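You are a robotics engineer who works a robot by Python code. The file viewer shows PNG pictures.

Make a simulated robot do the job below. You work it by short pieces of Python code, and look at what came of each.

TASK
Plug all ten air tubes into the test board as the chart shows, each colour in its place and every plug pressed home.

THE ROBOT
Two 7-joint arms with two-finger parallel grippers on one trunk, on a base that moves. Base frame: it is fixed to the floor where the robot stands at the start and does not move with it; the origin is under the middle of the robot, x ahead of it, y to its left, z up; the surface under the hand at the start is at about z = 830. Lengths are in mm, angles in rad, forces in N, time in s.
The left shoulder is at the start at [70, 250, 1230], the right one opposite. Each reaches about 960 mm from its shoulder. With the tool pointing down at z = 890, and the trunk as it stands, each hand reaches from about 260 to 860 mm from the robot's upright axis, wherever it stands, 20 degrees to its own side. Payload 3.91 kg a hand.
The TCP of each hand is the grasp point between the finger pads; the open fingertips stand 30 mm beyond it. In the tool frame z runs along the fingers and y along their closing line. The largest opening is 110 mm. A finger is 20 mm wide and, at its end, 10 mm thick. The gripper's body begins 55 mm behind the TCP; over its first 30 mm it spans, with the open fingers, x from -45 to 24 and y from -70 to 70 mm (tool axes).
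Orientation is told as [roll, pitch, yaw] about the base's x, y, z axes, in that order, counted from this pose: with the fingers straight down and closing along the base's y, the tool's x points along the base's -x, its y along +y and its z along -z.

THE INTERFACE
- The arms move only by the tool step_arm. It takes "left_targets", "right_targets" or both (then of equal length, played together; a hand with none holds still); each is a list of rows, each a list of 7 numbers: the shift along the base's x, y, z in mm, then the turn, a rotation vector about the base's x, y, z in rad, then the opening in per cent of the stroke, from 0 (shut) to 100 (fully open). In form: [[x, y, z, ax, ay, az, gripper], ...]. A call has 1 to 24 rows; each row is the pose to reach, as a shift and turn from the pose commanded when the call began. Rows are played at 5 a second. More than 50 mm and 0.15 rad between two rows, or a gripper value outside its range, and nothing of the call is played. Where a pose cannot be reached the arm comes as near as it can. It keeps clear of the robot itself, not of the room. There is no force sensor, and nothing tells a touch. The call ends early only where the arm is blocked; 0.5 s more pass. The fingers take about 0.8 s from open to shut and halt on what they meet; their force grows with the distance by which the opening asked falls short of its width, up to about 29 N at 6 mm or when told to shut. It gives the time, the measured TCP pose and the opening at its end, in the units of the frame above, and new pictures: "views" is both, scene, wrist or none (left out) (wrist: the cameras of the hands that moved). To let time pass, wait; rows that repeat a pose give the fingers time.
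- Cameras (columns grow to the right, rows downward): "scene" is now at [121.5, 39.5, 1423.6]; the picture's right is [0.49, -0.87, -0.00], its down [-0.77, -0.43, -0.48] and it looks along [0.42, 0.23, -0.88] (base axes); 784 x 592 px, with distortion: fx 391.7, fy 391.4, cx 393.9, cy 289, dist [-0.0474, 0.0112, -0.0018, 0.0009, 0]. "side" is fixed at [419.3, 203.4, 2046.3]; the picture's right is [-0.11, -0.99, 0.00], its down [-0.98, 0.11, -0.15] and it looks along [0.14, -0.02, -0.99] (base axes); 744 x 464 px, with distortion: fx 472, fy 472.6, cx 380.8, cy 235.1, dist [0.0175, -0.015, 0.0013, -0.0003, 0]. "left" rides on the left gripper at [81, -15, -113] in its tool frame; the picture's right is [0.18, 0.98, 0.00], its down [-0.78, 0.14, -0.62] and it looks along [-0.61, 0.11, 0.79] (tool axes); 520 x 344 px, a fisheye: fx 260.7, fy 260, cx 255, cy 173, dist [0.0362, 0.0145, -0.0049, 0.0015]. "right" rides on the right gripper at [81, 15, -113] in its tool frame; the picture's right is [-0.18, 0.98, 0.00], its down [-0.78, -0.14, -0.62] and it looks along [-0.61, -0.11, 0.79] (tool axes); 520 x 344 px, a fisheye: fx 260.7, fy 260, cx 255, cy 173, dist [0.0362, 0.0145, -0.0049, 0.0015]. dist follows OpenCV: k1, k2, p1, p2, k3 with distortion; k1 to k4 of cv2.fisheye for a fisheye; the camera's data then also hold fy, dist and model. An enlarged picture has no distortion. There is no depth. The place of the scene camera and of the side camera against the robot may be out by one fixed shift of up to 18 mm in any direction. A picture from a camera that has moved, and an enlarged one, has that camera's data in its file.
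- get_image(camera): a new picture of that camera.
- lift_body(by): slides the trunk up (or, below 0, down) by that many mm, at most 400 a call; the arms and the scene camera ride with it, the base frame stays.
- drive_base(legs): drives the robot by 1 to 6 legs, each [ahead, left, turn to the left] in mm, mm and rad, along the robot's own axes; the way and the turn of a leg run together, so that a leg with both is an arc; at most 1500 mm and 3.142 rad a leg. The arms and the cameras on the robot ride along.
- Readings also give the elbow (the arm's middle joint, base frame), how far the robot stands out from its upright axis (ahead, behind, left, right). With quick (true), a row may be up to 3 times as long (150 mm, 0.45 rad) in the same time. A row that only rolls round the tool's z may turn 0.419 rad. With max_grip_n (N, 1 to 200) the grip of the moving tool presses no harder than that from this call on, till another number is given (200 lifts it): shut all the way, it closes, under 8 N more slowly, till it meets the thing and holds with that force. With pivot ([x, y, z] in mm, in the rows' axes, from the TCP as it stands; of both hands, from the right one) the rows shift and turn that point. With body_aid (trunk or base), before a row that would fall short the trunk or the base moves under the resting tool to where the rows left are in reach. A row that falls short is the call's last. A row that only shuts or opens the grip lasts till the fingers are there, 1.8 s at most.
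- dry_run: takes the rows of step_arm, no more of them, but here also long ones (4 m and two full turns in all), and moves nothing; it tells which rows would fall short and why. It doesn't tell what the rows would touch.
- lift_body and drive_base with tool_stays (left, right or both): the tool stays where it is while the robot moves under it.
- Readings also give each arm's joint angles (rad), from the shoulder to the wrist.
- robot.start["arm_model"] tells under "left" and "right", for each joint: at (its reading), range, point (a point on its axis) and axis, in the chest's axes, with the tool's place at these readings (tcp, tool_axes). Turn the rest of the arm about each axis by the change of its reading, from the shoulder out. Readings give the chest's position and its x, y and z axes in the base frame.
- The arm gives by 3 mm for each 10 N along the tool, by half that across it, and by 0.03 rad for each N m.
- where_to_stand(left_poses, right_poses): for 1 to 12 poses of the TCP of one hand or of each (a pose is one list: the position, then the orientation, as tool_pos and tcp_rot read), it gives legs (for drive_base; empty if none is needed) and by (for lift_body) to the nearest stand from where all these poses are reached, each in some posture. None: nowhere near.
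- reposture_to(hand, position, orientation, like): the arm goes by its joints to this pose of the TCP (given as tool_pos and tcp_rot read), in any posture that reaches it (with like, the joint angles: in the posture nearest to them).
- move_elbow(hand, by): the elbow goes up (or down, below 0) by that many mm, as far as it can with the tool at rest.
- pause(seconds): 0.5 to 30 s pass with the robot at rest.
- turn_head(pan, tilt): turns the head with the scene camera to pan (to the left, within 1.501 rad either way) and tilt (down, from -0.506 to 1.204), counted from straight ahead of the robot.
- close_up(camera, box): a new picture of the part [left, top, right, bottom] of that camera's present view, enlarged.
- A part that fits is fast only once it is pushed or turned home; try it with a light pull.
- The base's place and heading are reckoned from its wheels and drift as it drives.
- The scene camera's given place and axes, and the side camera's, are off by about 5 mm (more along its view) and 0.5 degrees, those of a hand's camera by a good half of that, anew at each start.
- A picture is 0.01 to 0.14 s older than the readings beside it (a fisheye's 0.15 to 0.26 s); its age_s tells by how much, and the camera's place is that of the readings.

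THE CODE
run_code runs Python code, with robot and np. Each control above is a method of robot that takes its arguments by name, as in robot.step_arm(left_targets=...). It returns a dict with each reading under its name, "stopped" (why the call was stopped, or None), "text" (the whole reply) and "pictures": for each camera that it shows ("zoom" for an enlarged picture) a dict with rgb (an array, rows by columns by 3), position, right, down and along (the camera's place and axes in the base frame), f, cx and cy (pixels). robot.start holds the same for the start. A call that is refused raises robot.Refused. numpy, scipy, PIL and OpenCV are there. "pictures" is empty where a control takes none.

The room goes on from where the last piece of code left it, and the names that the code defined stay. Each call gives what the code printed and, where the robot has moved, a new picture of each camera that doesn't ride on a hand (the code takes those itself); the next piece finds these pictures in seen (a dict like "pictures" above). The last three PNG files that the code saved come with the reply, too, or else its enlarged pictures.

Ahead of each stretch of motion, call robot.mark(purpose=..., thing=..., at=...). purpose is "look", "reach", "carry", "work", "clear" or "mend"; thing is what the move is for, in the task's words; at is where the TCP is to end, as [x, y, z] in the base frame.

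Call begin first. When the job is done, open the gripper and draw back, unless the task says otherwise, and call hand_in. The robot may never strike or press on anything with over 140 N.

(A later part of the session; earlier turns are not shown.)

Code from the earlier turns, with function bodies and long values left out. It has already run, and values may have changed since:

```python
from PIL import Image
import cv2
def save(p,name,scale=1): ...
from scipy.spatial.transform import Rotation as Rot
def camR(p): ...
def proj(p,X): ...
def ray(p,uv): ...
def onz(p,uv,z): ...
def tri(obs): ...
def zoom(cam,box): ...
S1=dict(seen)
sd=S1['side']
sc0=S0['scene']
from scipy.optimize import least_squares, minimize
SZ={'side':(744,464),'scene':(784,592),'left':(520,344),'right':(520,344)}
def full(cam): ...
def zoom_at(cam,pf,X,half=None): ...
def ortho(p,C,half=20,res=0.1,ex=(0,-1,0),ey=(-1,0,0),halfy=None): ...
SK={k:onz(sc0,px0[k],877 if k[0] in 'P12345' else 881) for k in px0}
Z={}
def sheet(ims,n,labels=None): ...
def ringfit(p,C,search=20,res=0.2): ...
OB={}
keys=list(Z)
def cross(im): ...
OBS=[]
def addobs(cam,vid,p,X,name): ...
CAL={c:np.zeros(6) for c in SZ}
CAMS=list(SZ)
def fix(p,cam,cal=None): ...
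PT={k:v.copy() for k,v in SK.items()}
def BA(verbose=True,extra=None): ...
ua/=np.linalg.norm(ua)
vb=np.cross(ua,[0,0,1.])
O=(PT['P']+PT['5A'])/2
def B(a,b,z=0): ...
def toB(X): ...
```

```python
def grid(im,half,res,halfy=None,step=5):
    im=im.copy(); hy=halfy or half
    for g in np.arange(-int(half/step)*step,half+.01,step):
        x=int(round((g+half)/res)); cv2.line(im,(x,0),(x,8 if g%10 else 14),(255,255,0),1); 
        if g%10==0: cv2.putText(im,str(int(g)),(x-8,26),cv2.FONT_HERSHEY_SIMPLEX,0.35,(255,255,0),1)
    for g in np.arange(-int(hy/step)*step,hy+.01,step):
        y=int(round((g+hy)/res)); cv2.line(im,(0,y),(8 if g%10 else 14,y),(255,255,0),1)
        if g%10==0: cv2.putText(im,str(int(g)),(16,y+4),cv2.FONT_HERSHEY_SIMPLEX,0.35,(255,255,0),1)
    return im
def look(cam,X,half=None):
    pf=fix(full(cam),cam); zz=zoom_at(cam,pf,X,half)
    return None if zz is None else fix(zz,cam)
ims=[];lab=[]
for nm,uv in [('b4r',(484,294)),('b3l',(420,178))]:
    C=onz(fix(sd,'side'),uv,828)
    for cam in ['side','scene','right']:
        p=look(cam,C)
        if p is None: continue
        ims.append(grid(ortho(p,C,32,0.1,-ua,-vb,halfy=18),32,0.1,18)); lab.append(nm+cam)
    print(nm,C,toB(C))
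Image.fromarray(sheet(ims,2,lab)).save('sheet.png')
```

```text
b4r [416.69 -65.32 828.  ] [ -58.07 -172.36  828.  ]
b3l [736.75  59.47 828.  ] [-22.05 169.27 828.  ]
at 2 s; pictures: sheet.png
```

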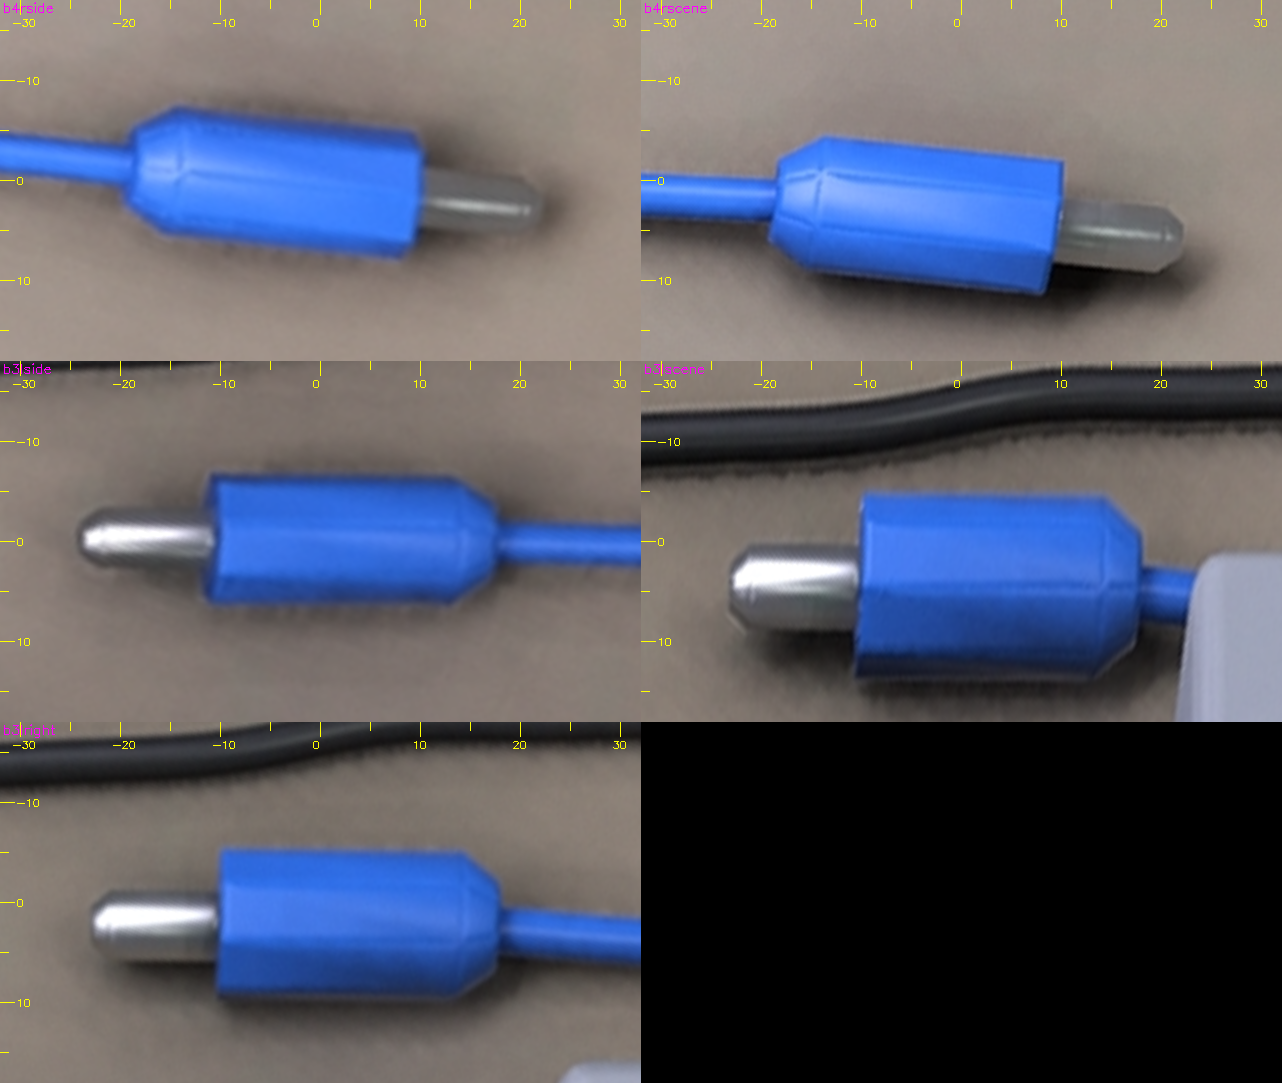

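```python
sdf=fix(sd,'side'); sc0f=fix(sc0,'scene'); sc1f=fix(S1['scene'],'scene')
X,e=tri([(sdf,(554.9,269.2)),(sc0f,(684,281)),(sc1f,(316,245))]); print('chart TL',X,toB(X),e); chartTL=X
X=onz(sdf,(737,203),X[2]); print('TR',X,toB(X)); chartTR=X
for n,uv in dict(BL=(534,343),baseFL=(502,272),baseFR=(649,212),tFL=(156,203),tFR=(602,37),tNR=(722,275),tNL=(236,450),tN=(300,442),bFL=(267,250),bNL=(298,334),bFR=(563,137)).items(): print(n,onz(sdf,uv,828),toB(onz(sdf,uv,828)))
# top-down map
mp=ortho(sdf,B(0,0,832),720,1.0,-ua,-vb,halfy=400)
def mapgrid(mp,ha=720,hb=400,res=1.0):
    mp=mp.copy()
    for g in range(-700,701,100):
        x=int((ha-g)/res); cv2.line(mp,(x,0),(x,12),(255,255,0)); cv2.putText(mp,str(g),(x-12,25),0,0.4,(255,255,0))
    for g in range(-400,401,100):
        y=int((hb-g)/res); cv2.line(mp,(0,y),(12,y),(255,255,0)); cv2.putText(mp,str(g),(14,y+4),0,0.4,(255,255,0))
    return mp
def topmap(z=832,ha=720,hb=400,res=1.0,C=None):
    C=B(0,0,z) if C is None else C
    pf=fix(full('side'),'side'); out=ortho(pf,C,ha,res,-ua,-vb,halfy=hb)
    H,W=out.shape[:2]
    U,V=np.meshgrid(np.arange(-ha,ha+1e-6,res),np.arange(-hb,hb+1e-6,res)); Xs=C-U.reshape(-1,1)*ua-V.reshape(-1,1)*vb
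    uv=proj(pf,Xs).reshape(H,W,2)
    for x0 in range(120,744,200):
        for y0 in range(20,464,120):
            m=(uv[...,0]>=x0)&(uv[...,0]<x0+200)&(uv[...,1]>=y0)&(uv[...,1]<min(y0+120,462))&(uv[...,0]<742)
            if m.sum()<50: continue
            bx=[min(x0-12,744-224),min(y0-10,464-140)]; p=fix(zoom('side',[bx[0],bx[1],bx[0]+224,bx[1]+140]),'side')
            o=ortho(p,C,ha,res,-ua,-vb,halfy=hb); out[m]=o[m]
    return out
Image.fromarray(mapgrid(topmap())).save('map.png')
print(robot.dry_run(left_targets=[[0,0,-100,0,0,0,50]]))
```

```text
chart TL [ 449.77 -149.08 1064.94] [-147.59 -162.53 1064.94] [16.008388223233922, 4.859385451926387, 11.307873107929654]
TR [ 547.12 -569.98 1064.94] [-579.26 -179.57 1064.94]
BL [ 282.51 -172.36  828.  ] [-125.95 -330.01  828.  ]
baseFL [ 467.06 -119.27  828.  ] [-123.39 -137.99  828.  ]
baseFR [ 580.13 -523.62  828.  ] [-543.24 -135.5   828.  ]
tFL [746.02 754.66 828.  ] [646.11 361.45 828.  ]
tFR [1079.42 -489.99  828.  ] [-642.4  355.   828. ]
tNR [ 398.4  -676.94  828.  ] [-643.24 -351.22  828.  ]
tNL [113.09 586.23 828.  ] [ 650.46 -293.5   828.  ]
tN [113.7  430.83 828.  ] [ 500.39 -333.87  828.  ]
bFL [590.35 476.12 828.  ] [418.45 137.86 828.  ]
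bNL [369.76 414.42 828.  ] [417.08 -91.19 828.  ]
bFR [ 806.59 -335.07  828.  ] [-421.05  132.65  828.  ]
{'stopped': None, 'text': 'every row is in reach', 'every row is in reach': '', 'pictures': {}}
at 2 s; pictures: scene, side, map.png
```

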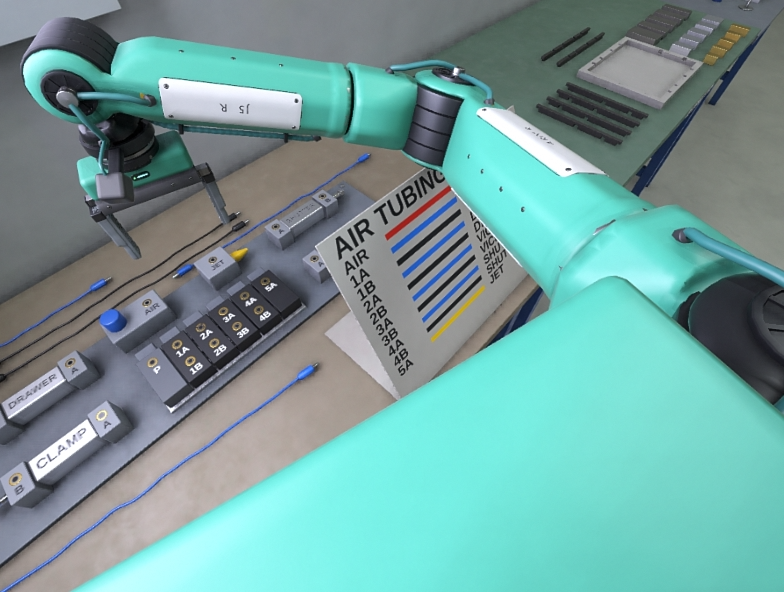

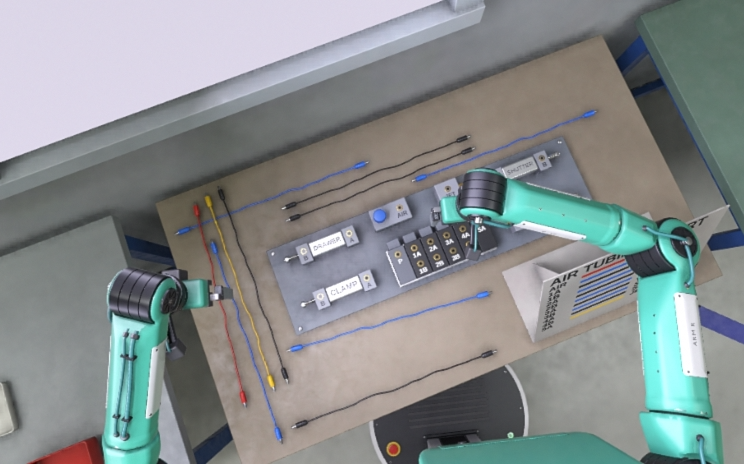

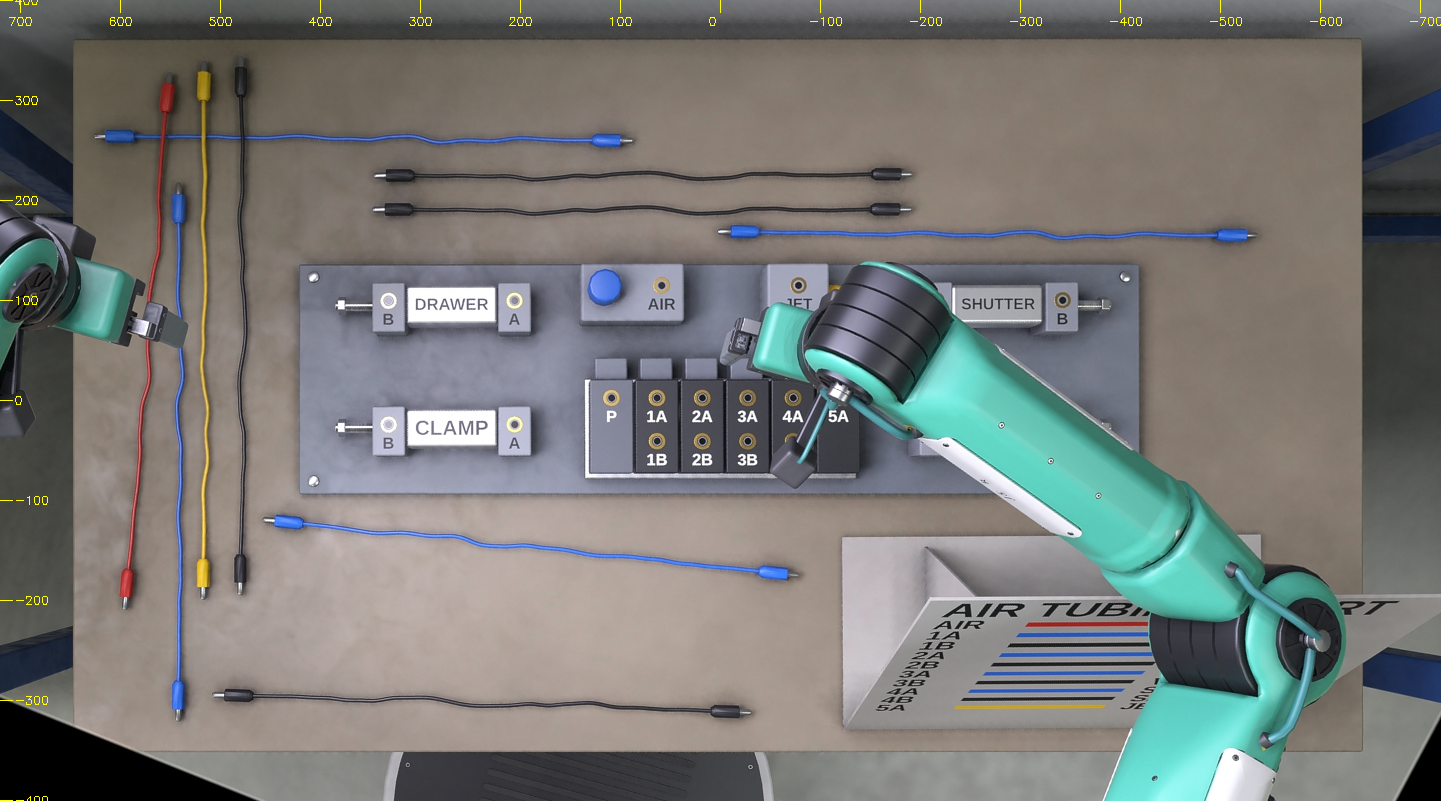

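```python
AM=robot.start['arm_model']
def rotm(w,t):
    w=np.asarray(w,float); K=np.array([[0,-w[2],w[1]],[w[2],0,-w[0]],[-w[1],w[0],0]]); return np.eye(3)+np.sin(t)*K+(1-np.cos(t))*K@K
ARM={}
for h in ('left','right'):
    m=AM[h]; ax=np.array(m['axis']); ax/=np.linalg.norm(ax,axis=1)[:,None]
    T=np.array(m['tool_axes']).T; U,_,Vt=np.linalg.svd(T)
    ARM[h]=dict(at=np.array(m['at']),ax=ax,pt=np.array(m['point']),tcp=np.array(m['tcp']),T=U@Vt,rng=np.array(m['range']))
def FK(h,q):
    A=ARM[h]; R=np.eye(3); t=np.zeros(3); P=[];W=[]
    for i in range(7):
        P.append(R@A['pt'][i]+t); W.append(R@A['ax'][i])
        Ri=rotm(A['ax'][i],q[i]-A['at'][i]); t=t+R@(A['pt'][i]-Ri@A['pt'][i]); R=R@Ri
    return R@A['tcp']+t,R@A['T'],np.array(P),np.array(W)
R0=np.diag([-1.,1,-1])
def rpy2R(r): return Rot.from_euler('xyz',r).as_matrix()@R0
def R2rpy(R): return Rot.from_matrix(R@R0.T).as_euler('xyz')
def sub2(w1,w2,p,q):
    c=w1@w2; al=(c*(w2@p)-w1@q)/(c*c-1); be=(c*(w1@q)-w2@p)/(c*c-1); n=np.cross(w1,w2)
    g2=(p@p-al*al-be*be-2*al*be*c)/(n@n)
    if g2<0: return []
    out=[]
    for s in (1,-1):
        z=al*w1+be*w2+s*np.sqrt(g2)*n
        out.append((sub1(w1,z,q),sub1(w2,p,z)))
    return out
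def sub1(w,p,q):
    p=p-w*(w@p); q=q-w*(w@q); return np.arctan2(w@np.cross(p,q),p@q)
def sph(w,R):
    out=[]
    for t1,t2 in sub2(w[0],w[1],w[2],R@w[2]):
        R3=(rotm(w[0],t1)@rotm(w[1],t2)).T@R; x=np.cross(w[2],w[1]); out.append(np.array([t1,t2,sub1(w[2],x,R3@x)]))
    return out
def wrap(q,rng):
    mid=rng.mean(1); return (q-mid+np.pi)%(2*np.pi)-np.pi+mid
def IKall(h,p,R,sw):
    # p,R in chest frame; sw list of swivels (0 = elbow up)
    A=ARM[h]; S=A['pt'][1];E0=A['pt'][3];W0=A['pt'][5]
    Rg=R@A['T'].T; Wd=p+Rg@(W0-A['tcp']); d=np.linalg.norm(Wd-S)
    l1=np.linalg.norm(E0-S);l2=np.linalg.norm(W0-E0)
    if d>l1+l2-2: return []
    cur=np.arccos((E0-S)@(W0-E0)/l1/l2); new=np.arccos((d*d-l1*l1-l2*l2)/(2*l1*l2)); t4=new-cur
    R4=rotm(A['ax'][3],t4); W1=E0+R4@(W0-E0)
    def fr(a,b): a=a/np.linalg.norm(a); b=b-a*(a@b); b/=np.linalg.norm(b); return np.array([a,b,np.cross(a,b)]).T
    F0=fr(W1-S,E0-S); Fu=fr(Wd-S,np.array([0,0,1.])); out=[]
    for s in sw:
        Rs=rotm(Fu[:,0],s*(-1 if h=='left' else 1))@Fu@F0.T
        for a in sph(A['ax'][:3],Rs):
            for b in sph(A['ax'][4:],(Rs@R4).T@Rg):
                q=wrap(A['at']+np.concatenate([a,[t4],b]),A['rng'])
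                mg=np.minimum(q-A['rng'][:,0],A['rng'][:,1]-q)
                if mg.min()>0: out.append((s,q,mg,S+Rs@(E0-S)))
    return out
for h in ARM:
    A=ARM[h]; print(h,np.linalg.norm(A['pt'][3]-A['pt'][1]),np.linalg.norm(A['pt'][5]-A['pt'][3]),np.linalg.norm(A['tcp']-A['pt'][5]))
    for s,q,mg,E in IKall(h,A['tcp'],A['T'],np.radians([0,30,60,90,120])): print(np.degrees(s),q,E,np.linalg.norm(FK(h,q)[0]-A['tcp']))
```

```text
left 400.52777681454256 370.53673232218154 190.00384206641718
0.0 [2.73 0.29 2.56 1.83 0.   0.81 2.5 ] [231.87 372.2  343.45] 0.07096423292372979
29.999999999999996 [-0.22  2.49 -0.33  1.83  2.5  -0.95 -0.12] [150.95 493.85 305.22] 0.0493866637330669
59.99999999999999 [-0.1   2.1  -0.07  1.83  2.06 -1.28  0.19] [104.72 592.64 200.77] 0.03934163379615117
59.99999999999999 [-0.1   2.1  -0.07  1.83 -1.09  1.28 -2.95] [104.72 592.64 200.77] 0.019765132913739217
90.0 [-0.37  1.71  0.53  1.83  1.74 -1.69  0.33] [105.58 642.12  58.08] 0.038017222974783146
90.0 [-0.37  1.71  0.53  1.83 -1.4   1.69 -2.81] [105.58 642.12  58.08] 0.025557176210803886
right 400.4380726154794 370.5634358649002 190.00384206641718
29.999999999999996 [ 2.26 -0.   -2.43  1.6   2.46 -0.92  0.96] [ 382.49 -238.17  244.5 ] 0.1272775121063613
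29.999999999999996 [ 2.26 -0.   -2.43  1.6  -0.68  0.92 -2.18] [ 382.49 -238.17  244.5 ] 0.06424425250224425
59.99999999999999 [ 1.98  0.22 -2.02  1.6   1.98 -1.23  1.22] [ 430.97 -320.96  148.91] 0.1232574021911434
59.99999999999999 [ 1.98  0.22 -2.02  1.6  -1.16  1.23 -1.92] [ 430.97 -320.96  148.91] 0.0373212028342326
90.0 [ 1.61  0.29 -1.54  1.6   1.61 -1.61  1.31] [ 453.84 -348.66   18.32] 0.1254445872977295
90.0 [ 1.61  0.29 -1.54  1.6  -1.53  1.61 -1.83] [ 453.84 -348.66   18.32] 0.014168376093767256
119.99999999999999 [ 1.26  0.2  -1.07  1.6   1.24 -1.99  1.25] [ 444.99 -313.85 -112.26] 0.13251866419303554
119.99999999999999 [ 1.26  0.2  -1.07  1.6  -1.9   1.99 -1.89] [ 444.99 -313.85 -112.26] 0.009112211464896162
at 2 s; pictures: none, as the robot has not moved
```

```python
K=np.array([0,0,1.])
def dirB(deg): t=np.radians(deg); return np.cos(t)*vb+np.sin(t)*ua   # 0 far, +90 left
def Rpick(d,th=45):
    t=np.radians(th); z=np.sin(t)*d-np.cos(t)*K; x=np.cos(t)*d+np.sin(t)*K; return np.array([x,np.cross(z,x),z]).T
def Rins(d,th=45):
    t=np.radians(th); z=np.sin(t)*d-np.cos(t)*K; x=-np.cos(t)*d-np.sin(t)*K; return np.array([x,np.cross(z,x),z]).T
GP=np.array([-5.8,0,25.8])
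def chartdist(Xs):
    Xs=np.atleast_2d(Xs); a=(Xs-O)@ua;b=(Xs-O)@vb;z=Xs[:,2]
    da=np.maximum(0,np.maximum(a+124,-543-a)); p0=np.array([-330,828.]);p1=np.array([-177,1088.]);v=p1-p0
    q=np.stack([b,z],1)-p0; t=np.clip(q@v/(v@v),0,1); d=np.linalg.norm(q-t[:,None]*v,axis=1)
    return np.hypot(da,d)
def armclear(S,E,W,T):
    t=np.linspace(0,1,12)[:,None]
    return min((chartdist(S+(E-S)*t)-65).min(),(chartdist(E+(W-E)*t)-58).min(),(chartdist(W+(T-W)*t*0.7)-65).min())
def stand(a,b,head,z): 
    P=B(a,b,z); return P,rotm(K,np.arctan2(vb[1],vb[0])+head)
def feas(h,st,G,R,sws=range(-15,125,15),mm=0.12):
    C,Rc=st; p=G-R@GP; ok=[]
    for s,q,mg,E in IKall(h,Rc.T@(p-C),Rc.T@R,np.radians(list(sws))):
        if mg[:6].min()<mm: continue
        if armclear(C+Rc@ARM[h]['pt'][1],C+Rc@E,p-190*R[:,2],p)<15: continue
        ok.append(round(np.degrees(s)))
    return '%d..%d'%(min(ok),max(ok)) if ok else '-'
PL0=dict(rf=(553,308,0),rn=(594,-184,180),yf=(516,316,0),yn=(517,-175,180),k1f=(480,320,0),k1n=(480,-170,180),b1f=(541,193,0),b1n=(542,-296,180),b2l=(600,263,90),b2r=(113,260,-90),k2l=(320,224,90),k2r=(-167,226,-90),k3l=(320,190,90),k3r=(-166,190,-90),b3l=(-24,168,90),b3r=(-513,165,-90),b4l=(432,-122,90),b4r=(-55,-173,-95),k4l=(482,-295,90),k4r=(-7,-312,-90))
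def table(st):
    for k,(a,b,d) in PL0.items(): print(k,'L',feas('left',st,B(a,b,834),Rpick(dirB(d))),'R',feas('right',st,B(a,b,834),Rpick(dirB(d))),end=' | ')
    print()
    for k in ['SHB','SHA','VIB','VIA','JET','AIR','5A','3B','1A','DRA','DRB','CLB']:
        for h in ARM: print(k.ljust(4),h[0],' '.join(('%d:%s'%(d,feas(h,st,PT[k]+17*K,Rins(dirB(d))))).ljust(13) for d in (-135,-90,-45,0,45,90,135,180)))
print(toB([5,3,1229]))
table(stand(115,-552,-0.267,1300))
print(); table(stand(60,-500,0,1350))
```

```text
[ 116.35 -551.49 1229.  ]
rf L 45..120 R - | rn L 60..75 R - | yf L 45..120 R - | yn L 60..90 R - | k1f L 45..120 R - | k1n L 60..90 R - | b1f L 60..120 R - | b1n L 60..75 R - | b2l L 45..120 R - | b2r L 45..120 R - | k2l L 45..120 R - | k2r L - R - | k3l L 45..105 R - | k3r L - R - | b3l L - R - | b3r L - R - | b4l L 60..75 R - | b4r L 60..120 R 60..60 | k4l L 60..60 R - | k4r L 75..120 R 75..75 | 
SHB  l -135:-        -90:-         -45:-         0:-           45:-          90:-          135:-         180:-        
SHB  r -135:-        -90:45..75    -45:60..60    0:-           45:-          90:-          135:-         180:-        
SHA  l -135:-        -90:45..120   -45:45..120   0:75..120     45:-          90:-          135:-         180:-        
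SHA  r -135:-        -90:45..75    -45:60..60    0:-           45:-          90:45..60     135:-         180:-        
VIB  l -135:-        -90:60..120   -45:-         0:-           45:-          90:-          135:-         180:-        
VIB  r -135:45..75   -90:60..60    -45:-         0:-           45:-          90:-          135:45..45    180:45..60   
VIA  l -135:45..120  -90:60..120   -45:-         0:-           45:-          90:-          135:-         180:-        
VIA  r -135:45..75   -90:60..60    -45:-         0:-           45:-          90:-          135:45..60    180:45..75   
JET  l -135:45..120  -90:60..120   -45:60..120   0:45..120     45:60..120    90:-          135:-         180:-        
JET  r -135:-        -90:-         -45:45..75    0:60..60      45:60..60     90:45..75     135:-         180:-        
AIR  l -135:45..120  -90:60..120   -45:60..120   0:60..120     45:45..105    90:45..75     135:-         180:-        
AIR  r -135:-        -90:-         -45:-         0:45..75      45:60..75     90:45..75     135:-         180:-        
5A   l -135:45..120  -90:60..120   -45:60..120   0:-           45:-          90:-          135:-         180:-        
5A   r -135:60..60   -90:60..75    -45:-         0:-           45:-          90:60..60     135:45..75    180:45..60   
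3B   l -135:60..120  -90:60..120   -45:60..120   0:60..120     45:-          90:60..75     135:60..75    180:45..120  
3B   r -135:60..60   -90:60..75    -45:60..60    0:-           45:-          90:-          135:45..75    180:60..75   
1A   l -135:60..120  -90:60..120   -45:60..120   0:60..120     45:60..75     90:45..75     135:45..75    180:45..105  
1A   r -135:-        -90:-         -45:75..75    0:60..60      45:-          90:60..60     135:45..75    180:-        
DRA  l -135:45..120  -90:60..120   -45:60..120   0:60..120     45:60..105    90:45..75     135:45..60    180:45..75   
DRA  r -135:-        -90:-         -45:-         0:-           45:45..75     90:60..75     135:-         180:-        
DRB  l -135:45..120  -90:60..120   -45:60..120   0:60..120     45:60..120    90:60..75     135:45..75    180:45..75   
DRB  r -135:-        -90:-         -45:-         0:-           45:-          90:-          135:-         180:-        
CLB  l -135:60..120  -90:60..120   -45:60..120   0:60..120     45:60..90     90:60..75     135:60..75    180:60..90   
CLB  r -135:-        -90:-         -45:-         0:-           45:-          90:75..75     135:-         180:-        

rf L 45..120 R - | rn L 45..75 R - | yf L 45..120 R - | yn L 45..90 R - | k1f L 45..120 R - | k1n L 45..90 R - | b1f L 45..120 R - | b1n L 45..90 R - | b2l L - R - | b2r L - R - | k2l L 45..120 R - | k2r L - R - | k3l L 45..120 R - | k3r L - R 60..105 | b3l L - R 45..90 | b3r L - R 45..75 | b4l L 60..75 R - | b4r L 75..120 R 75..75 | k4l L 60..75 R - | k4r L 90..120 R 90..90 | 
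SHB  l -135:-        -90:-         -45:-         0:-           45:-          90:-          135:-         180:-        
SHB  r -135:45..75   -90:60..90    -45:60..75    0:-           45:60..60     90:45..75     135:45..105   180:-        
SHA  l -135:-        -90:60..120   -45:60..120   0:-           45:-          90:-          135:-         180:-        
SHA  r -135:45..75   -90:60..90    -45:60..90    0:60..60      45:60..60     90:45..75     135:45..90    180:45..75   
VIB  l -135:-        -90:-         -45:-         0:-           45:-          90:-          135:-         180:-        
VIB  r -135:60..75   -90:60..75    -45:-         0:-           45:-          90:-          135:45..75    180:45..90   
VIA  l -135:75..120  -90:60..120   -45:-         0:-           45:-          90:-          135:-         180:-        
VIA  r -135:60..75   -90:60..75    -45:-         0:-           45:-          90:60..60     135:60..75    180:60..90   
JET  l -135:-        -90:60..120   -45:60..120   0:60..120     45:-          90:-          135:-         180:-        
JET  r -135:60..75   -90:60..90    -45:60..90    0:60..90      45:60..75     90:60..90     135:45..105   180:-        
AIR  l -135:45..120  -90:60..120   -45:60..120   0:60..120     45:60..120    90:105..105   135:-         180:-        
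AIR  r -135:-        -90:-         -45:60..105   0:60..90      45:60..90     90:60..90     135:45..120   180:-        
5A   l -135:60..120  -90:60..120   -45:60..120   0:-           45:-          90:-          135:-         180:-        
5A   r -135:60..75   -90:60..75    -45:60..75    0:-           45:-          90:60..75     135:60..90    180:45..90   
3B   l -135:60..120  -90:60..120   -45:60..120   0:60..120     45:-          90:-          135:-         180:60..120  
3B   r -135:60..75   -90:60..75    -45:60..90    0:-           45:-          90:60..75     135:60..90    180:60..90   
1A   l -135:60..120  -90:60..120   -45:60..120   0:60..120     45:60..90     90:60..75     135:60..75    180:60..105  
1A   r -135:60..75   -90:75..75    -45:60..90    0:60..75      45:60..60     90:60..90     135:60..90    180:60..105  
DRA  l -135:45..120  -90:60..120   -45:60..120   0:60..120     45:60..120    90:60..90     135:60..75    180:45..90   
DRA  r -135:-        -90:-         -45:-         0:60..90      45:60..90     90:60..105    135:-         180:-        
DRB  l -135:45..120  -90:45..120   -45:60..120   0:60..120     45:60..120    90:60..90     135:45..75    180:45..75   
DRB  r -135:-        -90:-         -45:-         0:-           45:75..105    90:60..105    135:-         180:-        
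CLB  l -135:60..120  -90:60..120   -45:60..120   0:60..120     45:60..120    90:60..75     135:60..75    180:45..90   
CLB  r -135:-        -90:-         -45:-         0:-           45:75..90     90:60..90     135:90..105   180:-
at 2 s; pictures: none, as the robot has not moved
```

```python
def tableL(st):
    print(' | '.join('%s %s'%(k,feas('left',st,B(a,b,834),Rpick(dirB(d)),range(30,160,10))) for k,(a,b,d) in PL0.items()))
    for k in ['SHB','SHA','VIB','VIA','JET','5A','DRB','CLB']:
        print(k.ljust(4),' '.join(('%d:%s'%(d,feas('left',st,PT[k]+17*K,Rins(dirB(d)),range(30,160,10)))).ljust(13) for d in (-135,-110,-90,-70,-45,0,45,90)))
for args in [(115,-552,-0.267,1380),(-50,-552,-0.5,1380),(-150,-552,-0.4,1350)]:
    st=stand(*args); print(args,toB(st[0]+st[1]@ARM['left']['pt'][1])); tableL(st)
z1=zoom('side',[360,340,560,464]); z2=zoom('side',[0,0,500,260])
```

```text
(115, -552, -0.267, 1380) [ 336.62 -423.37 1381.  ]
rf 30..150 | rn 40..90 | yf 40..150 | yn 40..90 | k1f 40..150 | k1n 40..100 | b1f 40..150 | b1n 40..90 | b2l - | b2r - | k2l - | k2r - | k3l 50..150 | k3r - | b3l - | b3r - | b4l 60..90 | b4r 60..150 | k4l 50..150 | k4r 80..130
SHB  -135:-        -110:-        -90:-         -70:-         -45:-         0:-           45:-          90:-         
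SHA  -135:-        -110:-        -90:50..150   -70:50..150   -45:50..150   0:-           45:-          90:-         
VIB  -135:-        -110:-        -90:70..150   -70:80..150   -45:-         0:-           45:-          90:-         
VIA  -135:50..150  -110:50..150  -90:50..150   -70:60..150   -45:-         0:-           45:-          90:-         
JET  -135:-        -110:50..150  -90:50..150   -70:50..150   -45:50..150   0:50..150     45:-          90:-         
5A   -135:50..150  -110:50..150  -90:50..150   -70:60..150   -45:60..150   0:-           45:-          90:-         
DRB  -135:40..130  -110:40..150  -90:50..150   -70:50..150   -45:50..150   0:50..150     45:50..150    90:50..90    
CLB  -135:50..130  -110:50..150  -90:50..150   -70:50..150   -45:50..150   0:60..150     45:60..150    90:60..80    
(-50, -552, -0.5, 1380) [ 135.93 -375.68 1381.  ]
rf - | rn 30..90 | yf - | yn 30..90 | k1f 30..150 | k1n 30..90 | b1f 30..150 | b1n 80..90 | b2l - | b2r 30..150 | k2l 40..150 | k2r 40..150 | k3l 40..150 | k3r 40..150 | b3l 50..150 | b3r - | b4l 30..150 | b4r 50..150 | k4l 90..130 | k4r 30..150
SHB  -135:50..150  -110:50..150  -90:50..150   -70:50..150   -45:50..150   0:50..130     45:100..110   90:-         
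SHA  -135:50..150  -110:50..150  -90:50..150   -70:50..150   -45:60..150   0:60..150     45:50..150    90:-         
VIB  -135:50..150  -110:50..150  -90:50..150   -70:60..150   -45:-         0:-           45:-          90:-         
VIA  -135:50..150  -110:50..150  -90:60..150   -70:60..150   -45:-         0:-           45:-          90:50..80    
JET  -135:40..150  -110:50..150  -90:50..150   -70:50..150   -45:50..150   0:60..150     45:50..150    90:50..90    
5A   -135:50..150  -110:50..150  -90:50..150   -70:60..150   -45:60..150   0:-           45:60..90     90:50..80    
DRB  -135:30..110  -110:30..140  -90:30..150   -70:30..150   -45:40..150   0:40..150     45:50..150    90:50..150   
CLB  -135:40..110  -110:30..130  -90:60..140   -70:80..150   -45:90..150   0:90..150     45:40..150    90:50..150   
(-150, -552, -0.4, 1350) [  52.6  -395.12 1351.  ]
rf - | rn 30..120 | yf - | yn 30..90 | k1f - | k1n 30..90 | b1f 30..150 | b1n 70..90 | b2l - | b2r - | k2l 40..150 | k2r 40..150 | k3l 40..150 | k3r 50..150 | b3l 50..110 | b3r - | b4l 40..150 | b4r 50..150 | k4l 100..150 | k4r 30..140
SHB  -135:50..150  -110:50..150  -90:50..150   -70:50..150   -45:50..150   0:50..140     45:50..110    90:-         
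SHA  -135:50..150  -110:50..150  -90:50..150   -70:50..150   -45:60..150   0:60..150     45:50..150    90:50..80    
VIB  -135:50..150  -110:50..150  -90:60..150   -70:60..150   -45:-         0:-           45:-          90:50..80    
VIA  -135:50..150  -110:50..150  -90:60..150   -70:60..150   -45:-         0:-           45:-          90:50..80    
JET  -135:50..140  -110:50..150  -90:50..150   -70:50..150   -45:60..150   0:60..150     45:50..150    90:50..80    
5A   -135:50..150  -110:50..150  -90:50..150   -70:60..150   -45:60..150   0:-           45:60..90     90:50..80    
DRB  -135:-        -110:30..130  -90:30..150   -70:30..150   -45:40..150   0:30..150     45:50..150    90:50..150   
CLB  -135:40..100  -110:30..120  -90:40..130   -70:30..150   -45:30..150   0:30..150     45:50..150    90:50..150
at 2 s; pictures: 115_zoom.png, 116_zoom.png
```

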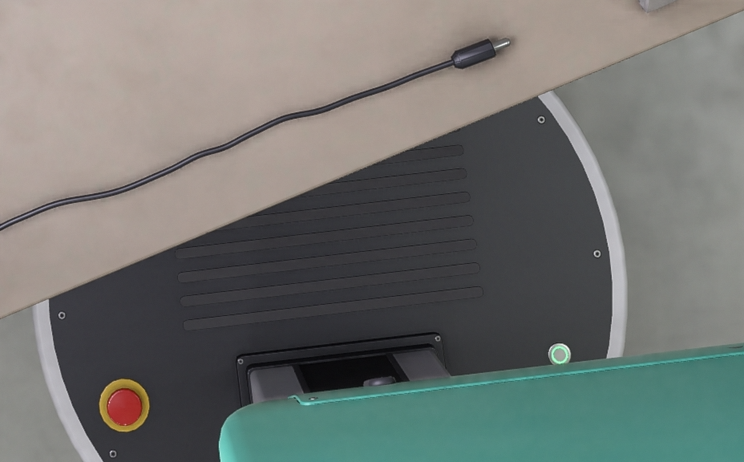

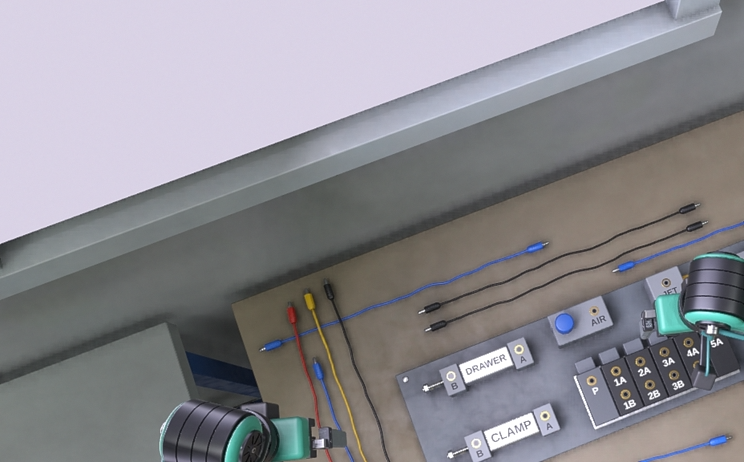

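```python
X,e=tri([(sdf,(422,453)),(sc0f,(88,195))]); print('chest corner',X,e)
X=onz(sc1f,(612,277),X[2]); print('other corner',X)
def nfe(st,G,R,sws):
    C,Rc=st; p=G-R@GP; ok=set()
    for s,q,mg,E in IKall('left',Rc.T@(p-C),Rc.T@R,np.radians(list(sws))):
        if mg[:6].min()>0.12 and q[3]>0.45: ok.add(round(np.degrees(s)))
    return ok
jobs=[(k,B(a,b,834),Rpick(dirB(d))) for k,(a,b,d) in PL0.items() if k not in('b3r','b2l')]+[(k,PT[k]+17*K,Rins(dirB(-90))) for k in ('SHB','VIB','DRB','CLB')]
res=[]
for a in (-20,30,80):
  for b in (-520,-480):
    for hd in (-0.27,-0.5):
      for z_ in (1320,1380,1440):
        st=stand(a,b,hd,z_); r=[(len(nfe(st,G,R,range(60,121,15))),k) for k,G,R in jobs]
        res.append((sum(min(x,3) for x,_ in r),a,b,hd,z_,[(k,x) for x,k in r if x<3]))
for r in sorted(res,reverse=True)[:14]: print(r)
```

```text
chest corner [ 175.51  171.04 1301.92] [21.81012687649348, 21.810126876493374]
other corner [ 153.42 -176.74 1301.92]
(65, -20, -480, -0.27, 1380, [('k4r', 2)])
(63, 30, -520, -0.5, 1380, [('b1n', 1), ('k4l', 2)])
(62, 30, -480, -0.27, 1380, [('b3l', 0), ('k4r', 2)])
(62, 30, -480, -0.5, 1440, [('b1n', 2), ('k4l', 2), ('k4r', 1)])
(62, -20, -520, -0.5, 1380, [('b1n', 1), ('k4l', 1)])
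(61, 80, -480, -0.5, 1440, [('b3l', 0), ('k4r', 1)])
(61, -20, -480, -0.5, 1440, [('k4l', 1), ('k4r', 0)])
(60, 80, -520, -0.5, 1380, [('b1n', 1), ('b3l', 0), ('k4r', 2)])
(60, 30, -520, -0.27, 1380, [('k2r', 0), ('b3l', 0)])
(60, 30, -520, -0.5, 1440, [('k2r', 0), ('b3l', 0)])
(60, -20, -520, -0.27, 1320, [('rn', 2), ('yn', 2), ('k1n', 2), ('b1n', 1), ('k4r', 2)])
(59, 80, -520, -0.5, 1440, [('k2r', 0), ('b3l', 0), ('k4r', 2)])
(59, 30, -480, -0.27, 1440, [('k2r', 0), ('b3l', 0), ('k4r', 2)])
(59, 30, -480, -0.5, 1380, [('rn', 2), ('b1n', 1), ('k4l', 1), ('k4r', 1)])
at 2 s; pictures: none, as the robot has not moved
```

```python
from scipy.spatial.transform import Slerp
LAST={}
def upd(r):
    for k,v in r.items():
        if k not in('pictures','text'): LAST[k]=v
    if r.get('stopped'): print('STOPPED:',r['stopped'])
    return r
upd(r)
def pose(h='left'): return np.array(LAST[h+'_tool_pos'],float),rpy2R(LAST[h+'_tcp_rot'])
def ang(Ra,Rb): return Rot.from_matrix(Rb@Ra.T).magnitude()
def mkpath(wps,blend=0.35,vmax=45,wmax=0.138,ease=(0.5,0.3)):
    # wps: list of (pos,R,grip); smooth corners; returns list of (pos,R,grip) rows
    n=len(wps); L=[max(np.linalg.norm(wps[i+1][0]-wps[i][0])/vmax,ang(wps[i][1],wps[i+1][1])/wmax,1e-3) for i in range(n-1)]
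    s=np.concatenate([[0],np.cumsum(L)]); sl=Slerp(s,Rot.from_matrix([w[1] for w in wps]))
    P=np.array([w[0] for w in wps]); G=np.array([w[2] for w in wps],float)
    def raw(t): return np.array([np.interp(t,s,P[:,j]) for j in range(3)]),sl(float(np.clip(t,0,s[-1]))),np.interp(t,s,G)
    def at(t):
        for i in range(1,n-1):
            w=blend*min(L[i-1],L[i])
            if w>0 and abs(t-s[i])<w:
                u=(t-s[i]+w)/(2*w); a=raw(s[i]-w+u*w); b=raw(s[i]+u*w)
                return a[0]*(1-u)+b[0]*u,Slerp([0,1],Rot.concatenate([a[1],b[1]]))(u),a[2]*(1-u)+b[2]*u
        return raw(t)
    N=1
    while True:
        v=np.ones(N)
        if N>2: v[0]=ease[0]; v[-1]=ease[1]
        if N>4: v[-2]=(ease[1]+1)/2
        if v.sum()>=s[-1]-1e-6: break
        N+=1
    ts=np.cumsum(v)/v.sum()*s[-1]
    return [(a[0],a[1].as_matrix(),float(a[2])) for a in map(at,ts)]
def torows(path,p0,Rs):
    rows=[];prev=np.zeros(3)
    for p,R,g in path:
        rv=Rot.from_matrix(R@Rs.T).as_rotvec(); n=np.linalg.norm(rv)
        if n>1e-6:
            alt=rv*(1-2*np.pi/n)
            if np.linalg.norm(alt-prev)<np.linalg.norm(rv-prev): rv=alt
        prev=rv; rows.append([float(x) for x in (*(p-p0),*rv,np.clip(g,0,100))])
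    return rows
GRIP={'left':100.,'right':100.}
def brief(h='left'):
    print('t',LAST['time_s'],h,LAST[h+'_tool_pos'],LAST[h+'_tcp_rot'],'w',LAST[h+'_gripper_width'],'q',LAST[h+'_joint angles'],'elbow',LAST[h+'_elbow'],'chest',LAST['chest position'])
def dry(wps,h='left',**kw):
    p0,Rs=pose(h); path=mkpath([(p0,Rs,GRIP[h])]+wps,**kw)
    if len(path)>24: path=[path[i] for i in np.unique(np.linspace(0,len(path)-1,24).round().astype(int))]
    return robot.dry_run(**{h+'_targets':torows(path,p0,Rs)})['text']
LOG=[]
def go(wps,h='left',extra={},**kw):
    p0,Rs=pose(h); path=mkpath([(p0,Rs,GRIP[h])]+wps,**kw)
    nc=(len(path)+23)//24; per=(len(path)+nc-1)//nc
    for i in range(0,len(path),per):
        seg=path[i:i+per]; q0=LAST[h+'_joint angles']
        r=upd(robot.step_arm(**{h+'_targets':torows(seg,p0,Rs)},**extra)); GRIP[h]=seg[-1][2]
        LOG.append((h,q0,seg,dict(LAST)))
        p0,Rs=seg[-1][:2]
        e=np.linalg.norm(pose(h)[0]-p0)
        if r.get('stopped') or e>8: print('short by',e,r['text'][:600]); brief(h); return False
    print('err',pose(h)[0]-p0,Rot.from_matrix(pose(h)[1]@Rs.T).as_rotvec()*1000); brief(h); return True
robot.mark(purpose='look',thing='chart',at=[577,8,1218])
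upd(robot.lift_body(by=150)); brief('right'); brief('left')
pr,Rr=pose('right')
w=[(np.array([520,-330,pr[2]+10]),rotm(K,-0.5)@Rr,100),(np.array([300,-600,pr[2]]),rotm(K,-1.1)@Rr,100)]
print(dry(w,'right'))
```

```text
Traceback (most recent call last):
  File "code16", line 9, in <module>
    upd(r)
    ~~~^^^
  File "code16", line 5, in upd
    for k,v in r.items():
               ^^^^^^^
AttributeError: 'tuple' object has no attribute 'items'
at 2 s; pictures: none, as the robot has not moved
```

```python
upd(robot.get_image(camera='left')); print(LAST.keys())
def pose(h='left'): return np.array(LAST[h+'_tool_pos'],float),rpy2R(LAST[h+'_tcp_rot'])
def ang(Ra,Rb): return Rot.from_matrix(Rb@Ra.T).magnitude()
def mkpath(wps,blend=0.35,vmax=45,wmax=0.138,ease=(0.5,0.3)):
    n=len(wps); L=[max(np.linalg.norm(wps[i+1][0]-wps[i][0])/vmax,ang(wps[i][1],wps[i+1][1])/wmax,1e-3) for i in range(n-1)]
    s=np.concatenate([[0],np.cumsum(L)]); sl=Slerp(s,Rot.from_matrix([w[1] for w in wps]))
    P=np.array([w[0] for w in wps]); G=np.array([w[2] for w in wps],float)
    def raw(t): return np.array([np.interp(t,s,P[:,j]) for j in range(3)]),sl(float(np.clip(t,0,s[-1]))),np.interp(t,s,G)
    def at(t):
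        for i in range(1,n-1):
            w=blend*min(L[i-1],L[i])
            if w>0 and abs(t-s[i])<w:
                u=(t-s[i]+w)/(2*w); a=raw(s[i]-w+u*w); b=raw(s[i]+u*w)
                return a[0]*(1-u)+b[0]*u,Slerp([0,1],Rot.concatenate([a[1],b[1]]))(u),a[2]*(1-u)+b[2]*u
        return raw(t)
    N=1
    while True:
        v=np.ones(N)
        if N>2: v[0]=ease[0]; v[-1]=ease[1]
        if N>4: v[-2]=(ease[1]+1)/2
        if v.sum()>=s[-1]-1e-6: break
        N+=1
    ts=np.cumsum(v)/v.sum()*s[-1]
    return [(a[0],a[1].as_matrix(),float(a[2])) for a in map(at,ts)]
def torows(path,p0,Rs):
    rows=[];prev=np.zeros(3)
    for p,R,g in path:
        rv=Rot.from_matrix(R@Rs.T).as_rotvec(); n=np.linalg.norm(rv)
        if n>1e-6:
            alt=rv*(1-2*np.pi/n)
            if np.linalg.norm(alt-prev)<np.linalg.norm(rv-prev): rv=alt
        prev=rv; rows.append([float(x) for x in (*(p-p0),*rv,np.clip(g,0,100))])
    return rows
GRIP={'left':100.,'right':100.}
def brief(h='left'):
    print('t',LAST['time_s'],h,LAST[h+'_tool_pos'],LAST[h+'_tcp_rot'],'w',LAST[h+'_gripper_width'],'q',LAST[h+'_joint angles'],'elbow',LAST[h+'_elbow'],'chest',LAST['chest position'])
def dry(wps,h='left',**kw):
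    p0,Rs=pose(h); path=mkpath([(p0,Rs,GRIP[h])]+wps,**kw)
    if len(path)>24: path=[path[i] for i in np.unique(np.linspace(0,len(path)-1,24).round().astype(int))]
    return robot.dry_run(**{h+'_targets':torows(path,p0,Rs)})['text']
LOG=[]
def go(wps,h='left',extra={},**kw):
    p0,Rs=pose(h); path=mkpath([(p0,Rs,GRIP[h])]+wps,**kw)
    nc=(len(path)+23)//24; per=(len(path)+nc-1)//nc
    for i in range(0,len(path),per):
        seg=path[i:i+per]; q0=LAST[h+'_joint angles']
        r=upd(robot.step_arm(**{h+'_targets':torows(seg,p0,Rs)},**extra)); GRIP[h]=seg[-1][2]
        LOG.append((h,q0,seg,dict(LAST)))
        p0,Rs=seg[-1][:2]
        e=np.linalg.norm(pose(h)[0]-p0)
        if r.get('stopped') or e>8: print('short by',e,r['text'][:600]); brief(h); return False
    print('err',pose(h)[0]-p0,Rot.from_matrix(pose(h)[1]@Rs.T).as_rotvec()*1000); brief(h); return True
robot.mark(purpose='look',thing='chart',at=[300,-600,1218])
upd(robot.lift_body(by=150)); brief('right'); brief('left')
pr,Rr=pose('right')
w=[(np.array([520,-330,pr[2]+10]),rotm(K,-0.5)@Rr,100),(np.array([300,-600,pr[2]]),rotm(K,-1.1)@Rr,100)]
print(dry(w,'right'))
```

```text
dict_keys(['stopped', 'taken'])
t 4.1 right [578.9, 6.1, 1218.6] [-0.001, 0.001, 0.0] w 110.0 q [1.382, 0.253, -1.243, 1.6, -1.754, 1.852, -1.852] elbow [456.6, -332.9, 1316.3] chest [5.6, 2.3, 1379.1]
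t 4.1 left [469.6, 547.8, 1289.3] [-0.002, 0.002, 0.0] w 110.1 q [0.724, 1.372, -0.325, 1.826, 1.522, -2.002, 0.347] elbow [140.3, 645.2, 1328.4] chest [5.6, 2.3, 1379.1]
every row is in reach
at 4 s; pictures: scene, side
```

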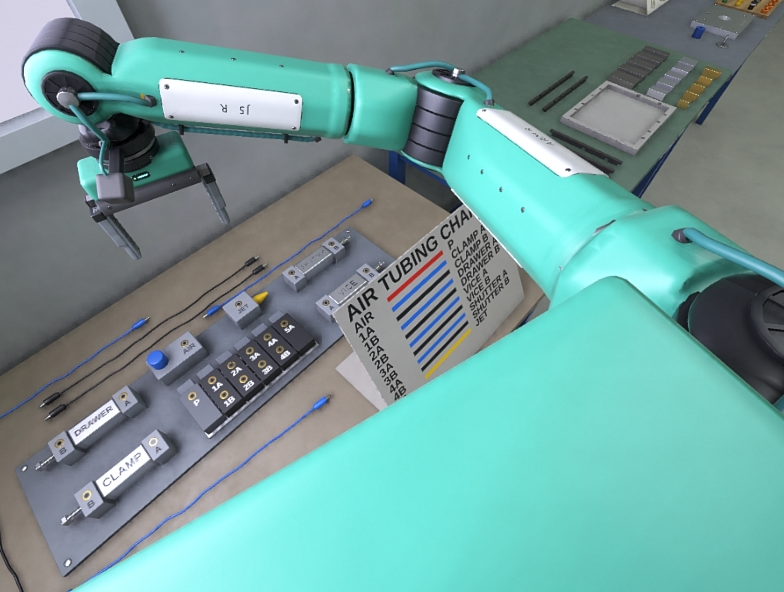

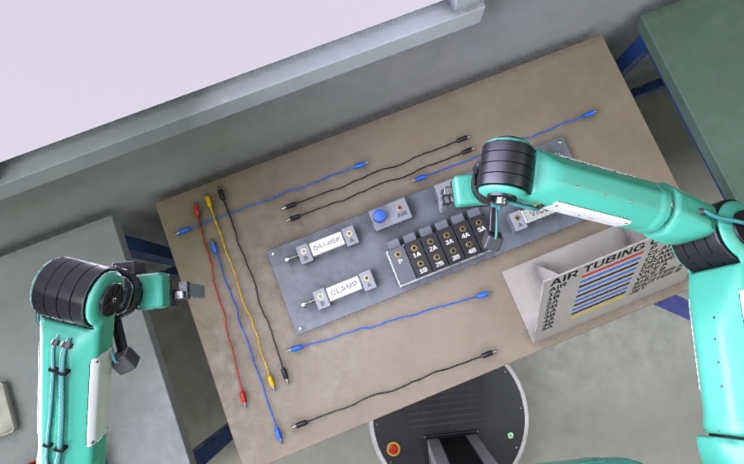

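```python
VID=[0]
def sight(cams,names=None,search=5,smin=0.48,show=False):
    out={}
    for c in cams:
        pf=fix(full(c),c); VID[0]+=1; n=0
        for k in (names or [k for k in PT if k not in USED]):
            v=PT[k]-pf['position']; 
            if -v[2]/np.linalg.norm(v)<0.3: continue
            zz=zoom_at(c,pf,PT[k],half=None if c in('side','scene') else max(43,260*18/np.linalg.norm(v)*1.6))
            if zz is None: continue
            pz=fix(zz,c); X,s=ringfit(pz,PT[k],search=search)
            if s>smin:
                uv=proj(pz,X)[0]; Xr=zz['position']+ray(zz,uv)*500
                addobs(c,'v%d%s'%(VID[0],c),zz,Xr,k); out[c,k]=X-PT[k]
        d=np.array([v for kk,v in out.items() if kk[0]==c])
        if len(d): print(c,len(d),'mean off',d.mean(0)[:2],'sd',d.std(0)[:2])
    return out
USED=set()
sight(['scene','side','left','right']); BA(1)
zc=zoom('scene',[325,190,545,420]); zd=zoom('scene',[425,215,530,335])
```

```text
scene 20 mean off [-0.56 -0.11] sd [0.14 0.28]
side 16 mean off [-0.02  0.03] sd [0.08 0.07]
left 17 mean off [-0.17  1.79] sd [0.21 0.35]
right 16 mean off [ 2.32 -0.26] sd [0.14 0.23]
rms 0.21996385070886543 worst [('v4right', 'JET', 0.8), ('v1scene', 'JET', 0.6), ('v4right', '5A', 0.6), ('v2side', 'VIA', 0.6)]
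side [ 2.62  1.73  8.92  0.14 -1.4  -3.82] [3.42 4.75 2.75 3.92 2.55 2.5 ]
scene [10.15  5.3   3.68  6.1   1.68 -0.43] [2.43 2.2  2.33 1.32 1.98 2.16]
left [-1.53 -1.04 -1.1  -2.37  3.05 -0.25] [2.06 1.95 2.19 1.99 1.99 2.1 ]
right [ 2.54  1.11  0.24 -3.45 -1.49  0.14] [2.11 1.93 2.18 2.12 1.85 2.07]
at 4 s; pictures: 198_zoom.png, 199_zoom.png, 200_zoom.png
```

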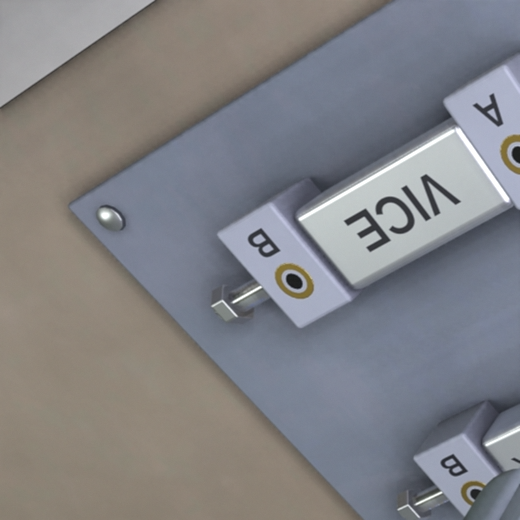

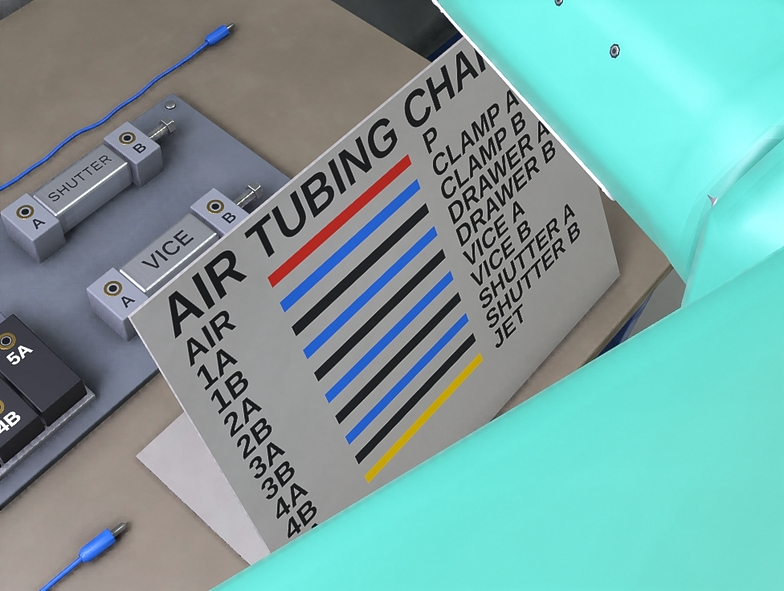

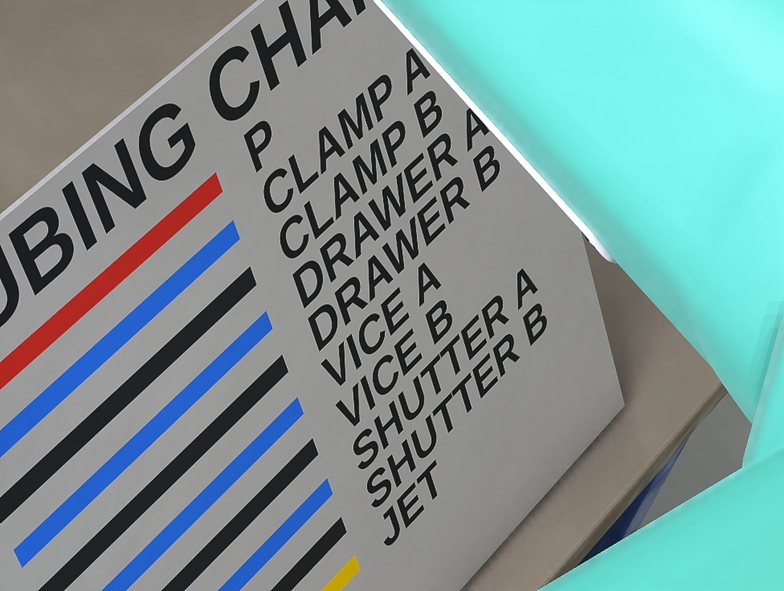

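```python
V,views=BA(0)
for v,x in zip(views,V): print(v,x)
print(PT['P'],PT['5A'])
robot.mark(purpose='clear',thing='right hand, out of the way of the board',at=[300,-600,1218])
go(w,'right')
```

```text
v0left [ 0.08  0.01  0.03  0.15 -0.1  -0.33]
v0right [ 0.06  0.27  0.23  1.33 -0.03 -0.26]
v0scene [-0.01  0.02  0.05  0.15  0.05  0.04]
v0side [-0.01  0.   -0.03  0.01 -0.02 -0.01]
v1scene [ 0.01 -0.02 -0.05 -0.03 -0.01 -0.05]
v2side [ 0.01 -0.    0.04 -0.   -0.01 -0.06]
v3left [-0.11 -0.03 -0.04 -0.29  0.28  0.32]
v4right [-0.03 -0.25 -0.22 -1.72 -0.06  0.27]
[537.38 143.85 862.91] [595.36 -68.59 862.91]
err [-1.6 -0.9  1.2] [-1.78 -0.91  0.  ]
t 8.5 right [298.4, -600.9, 1219.8] [-0.001, -0.001, -1.1] w 110.0 q [1.368, 1.997, -1.353, 2.103, -1.484, 1.557, -1.927] elbow [-73.9, -624.8, 1411.6] chest [1.9, 0.7, 1380.0]
at 9 s; pictures: scene, side
```

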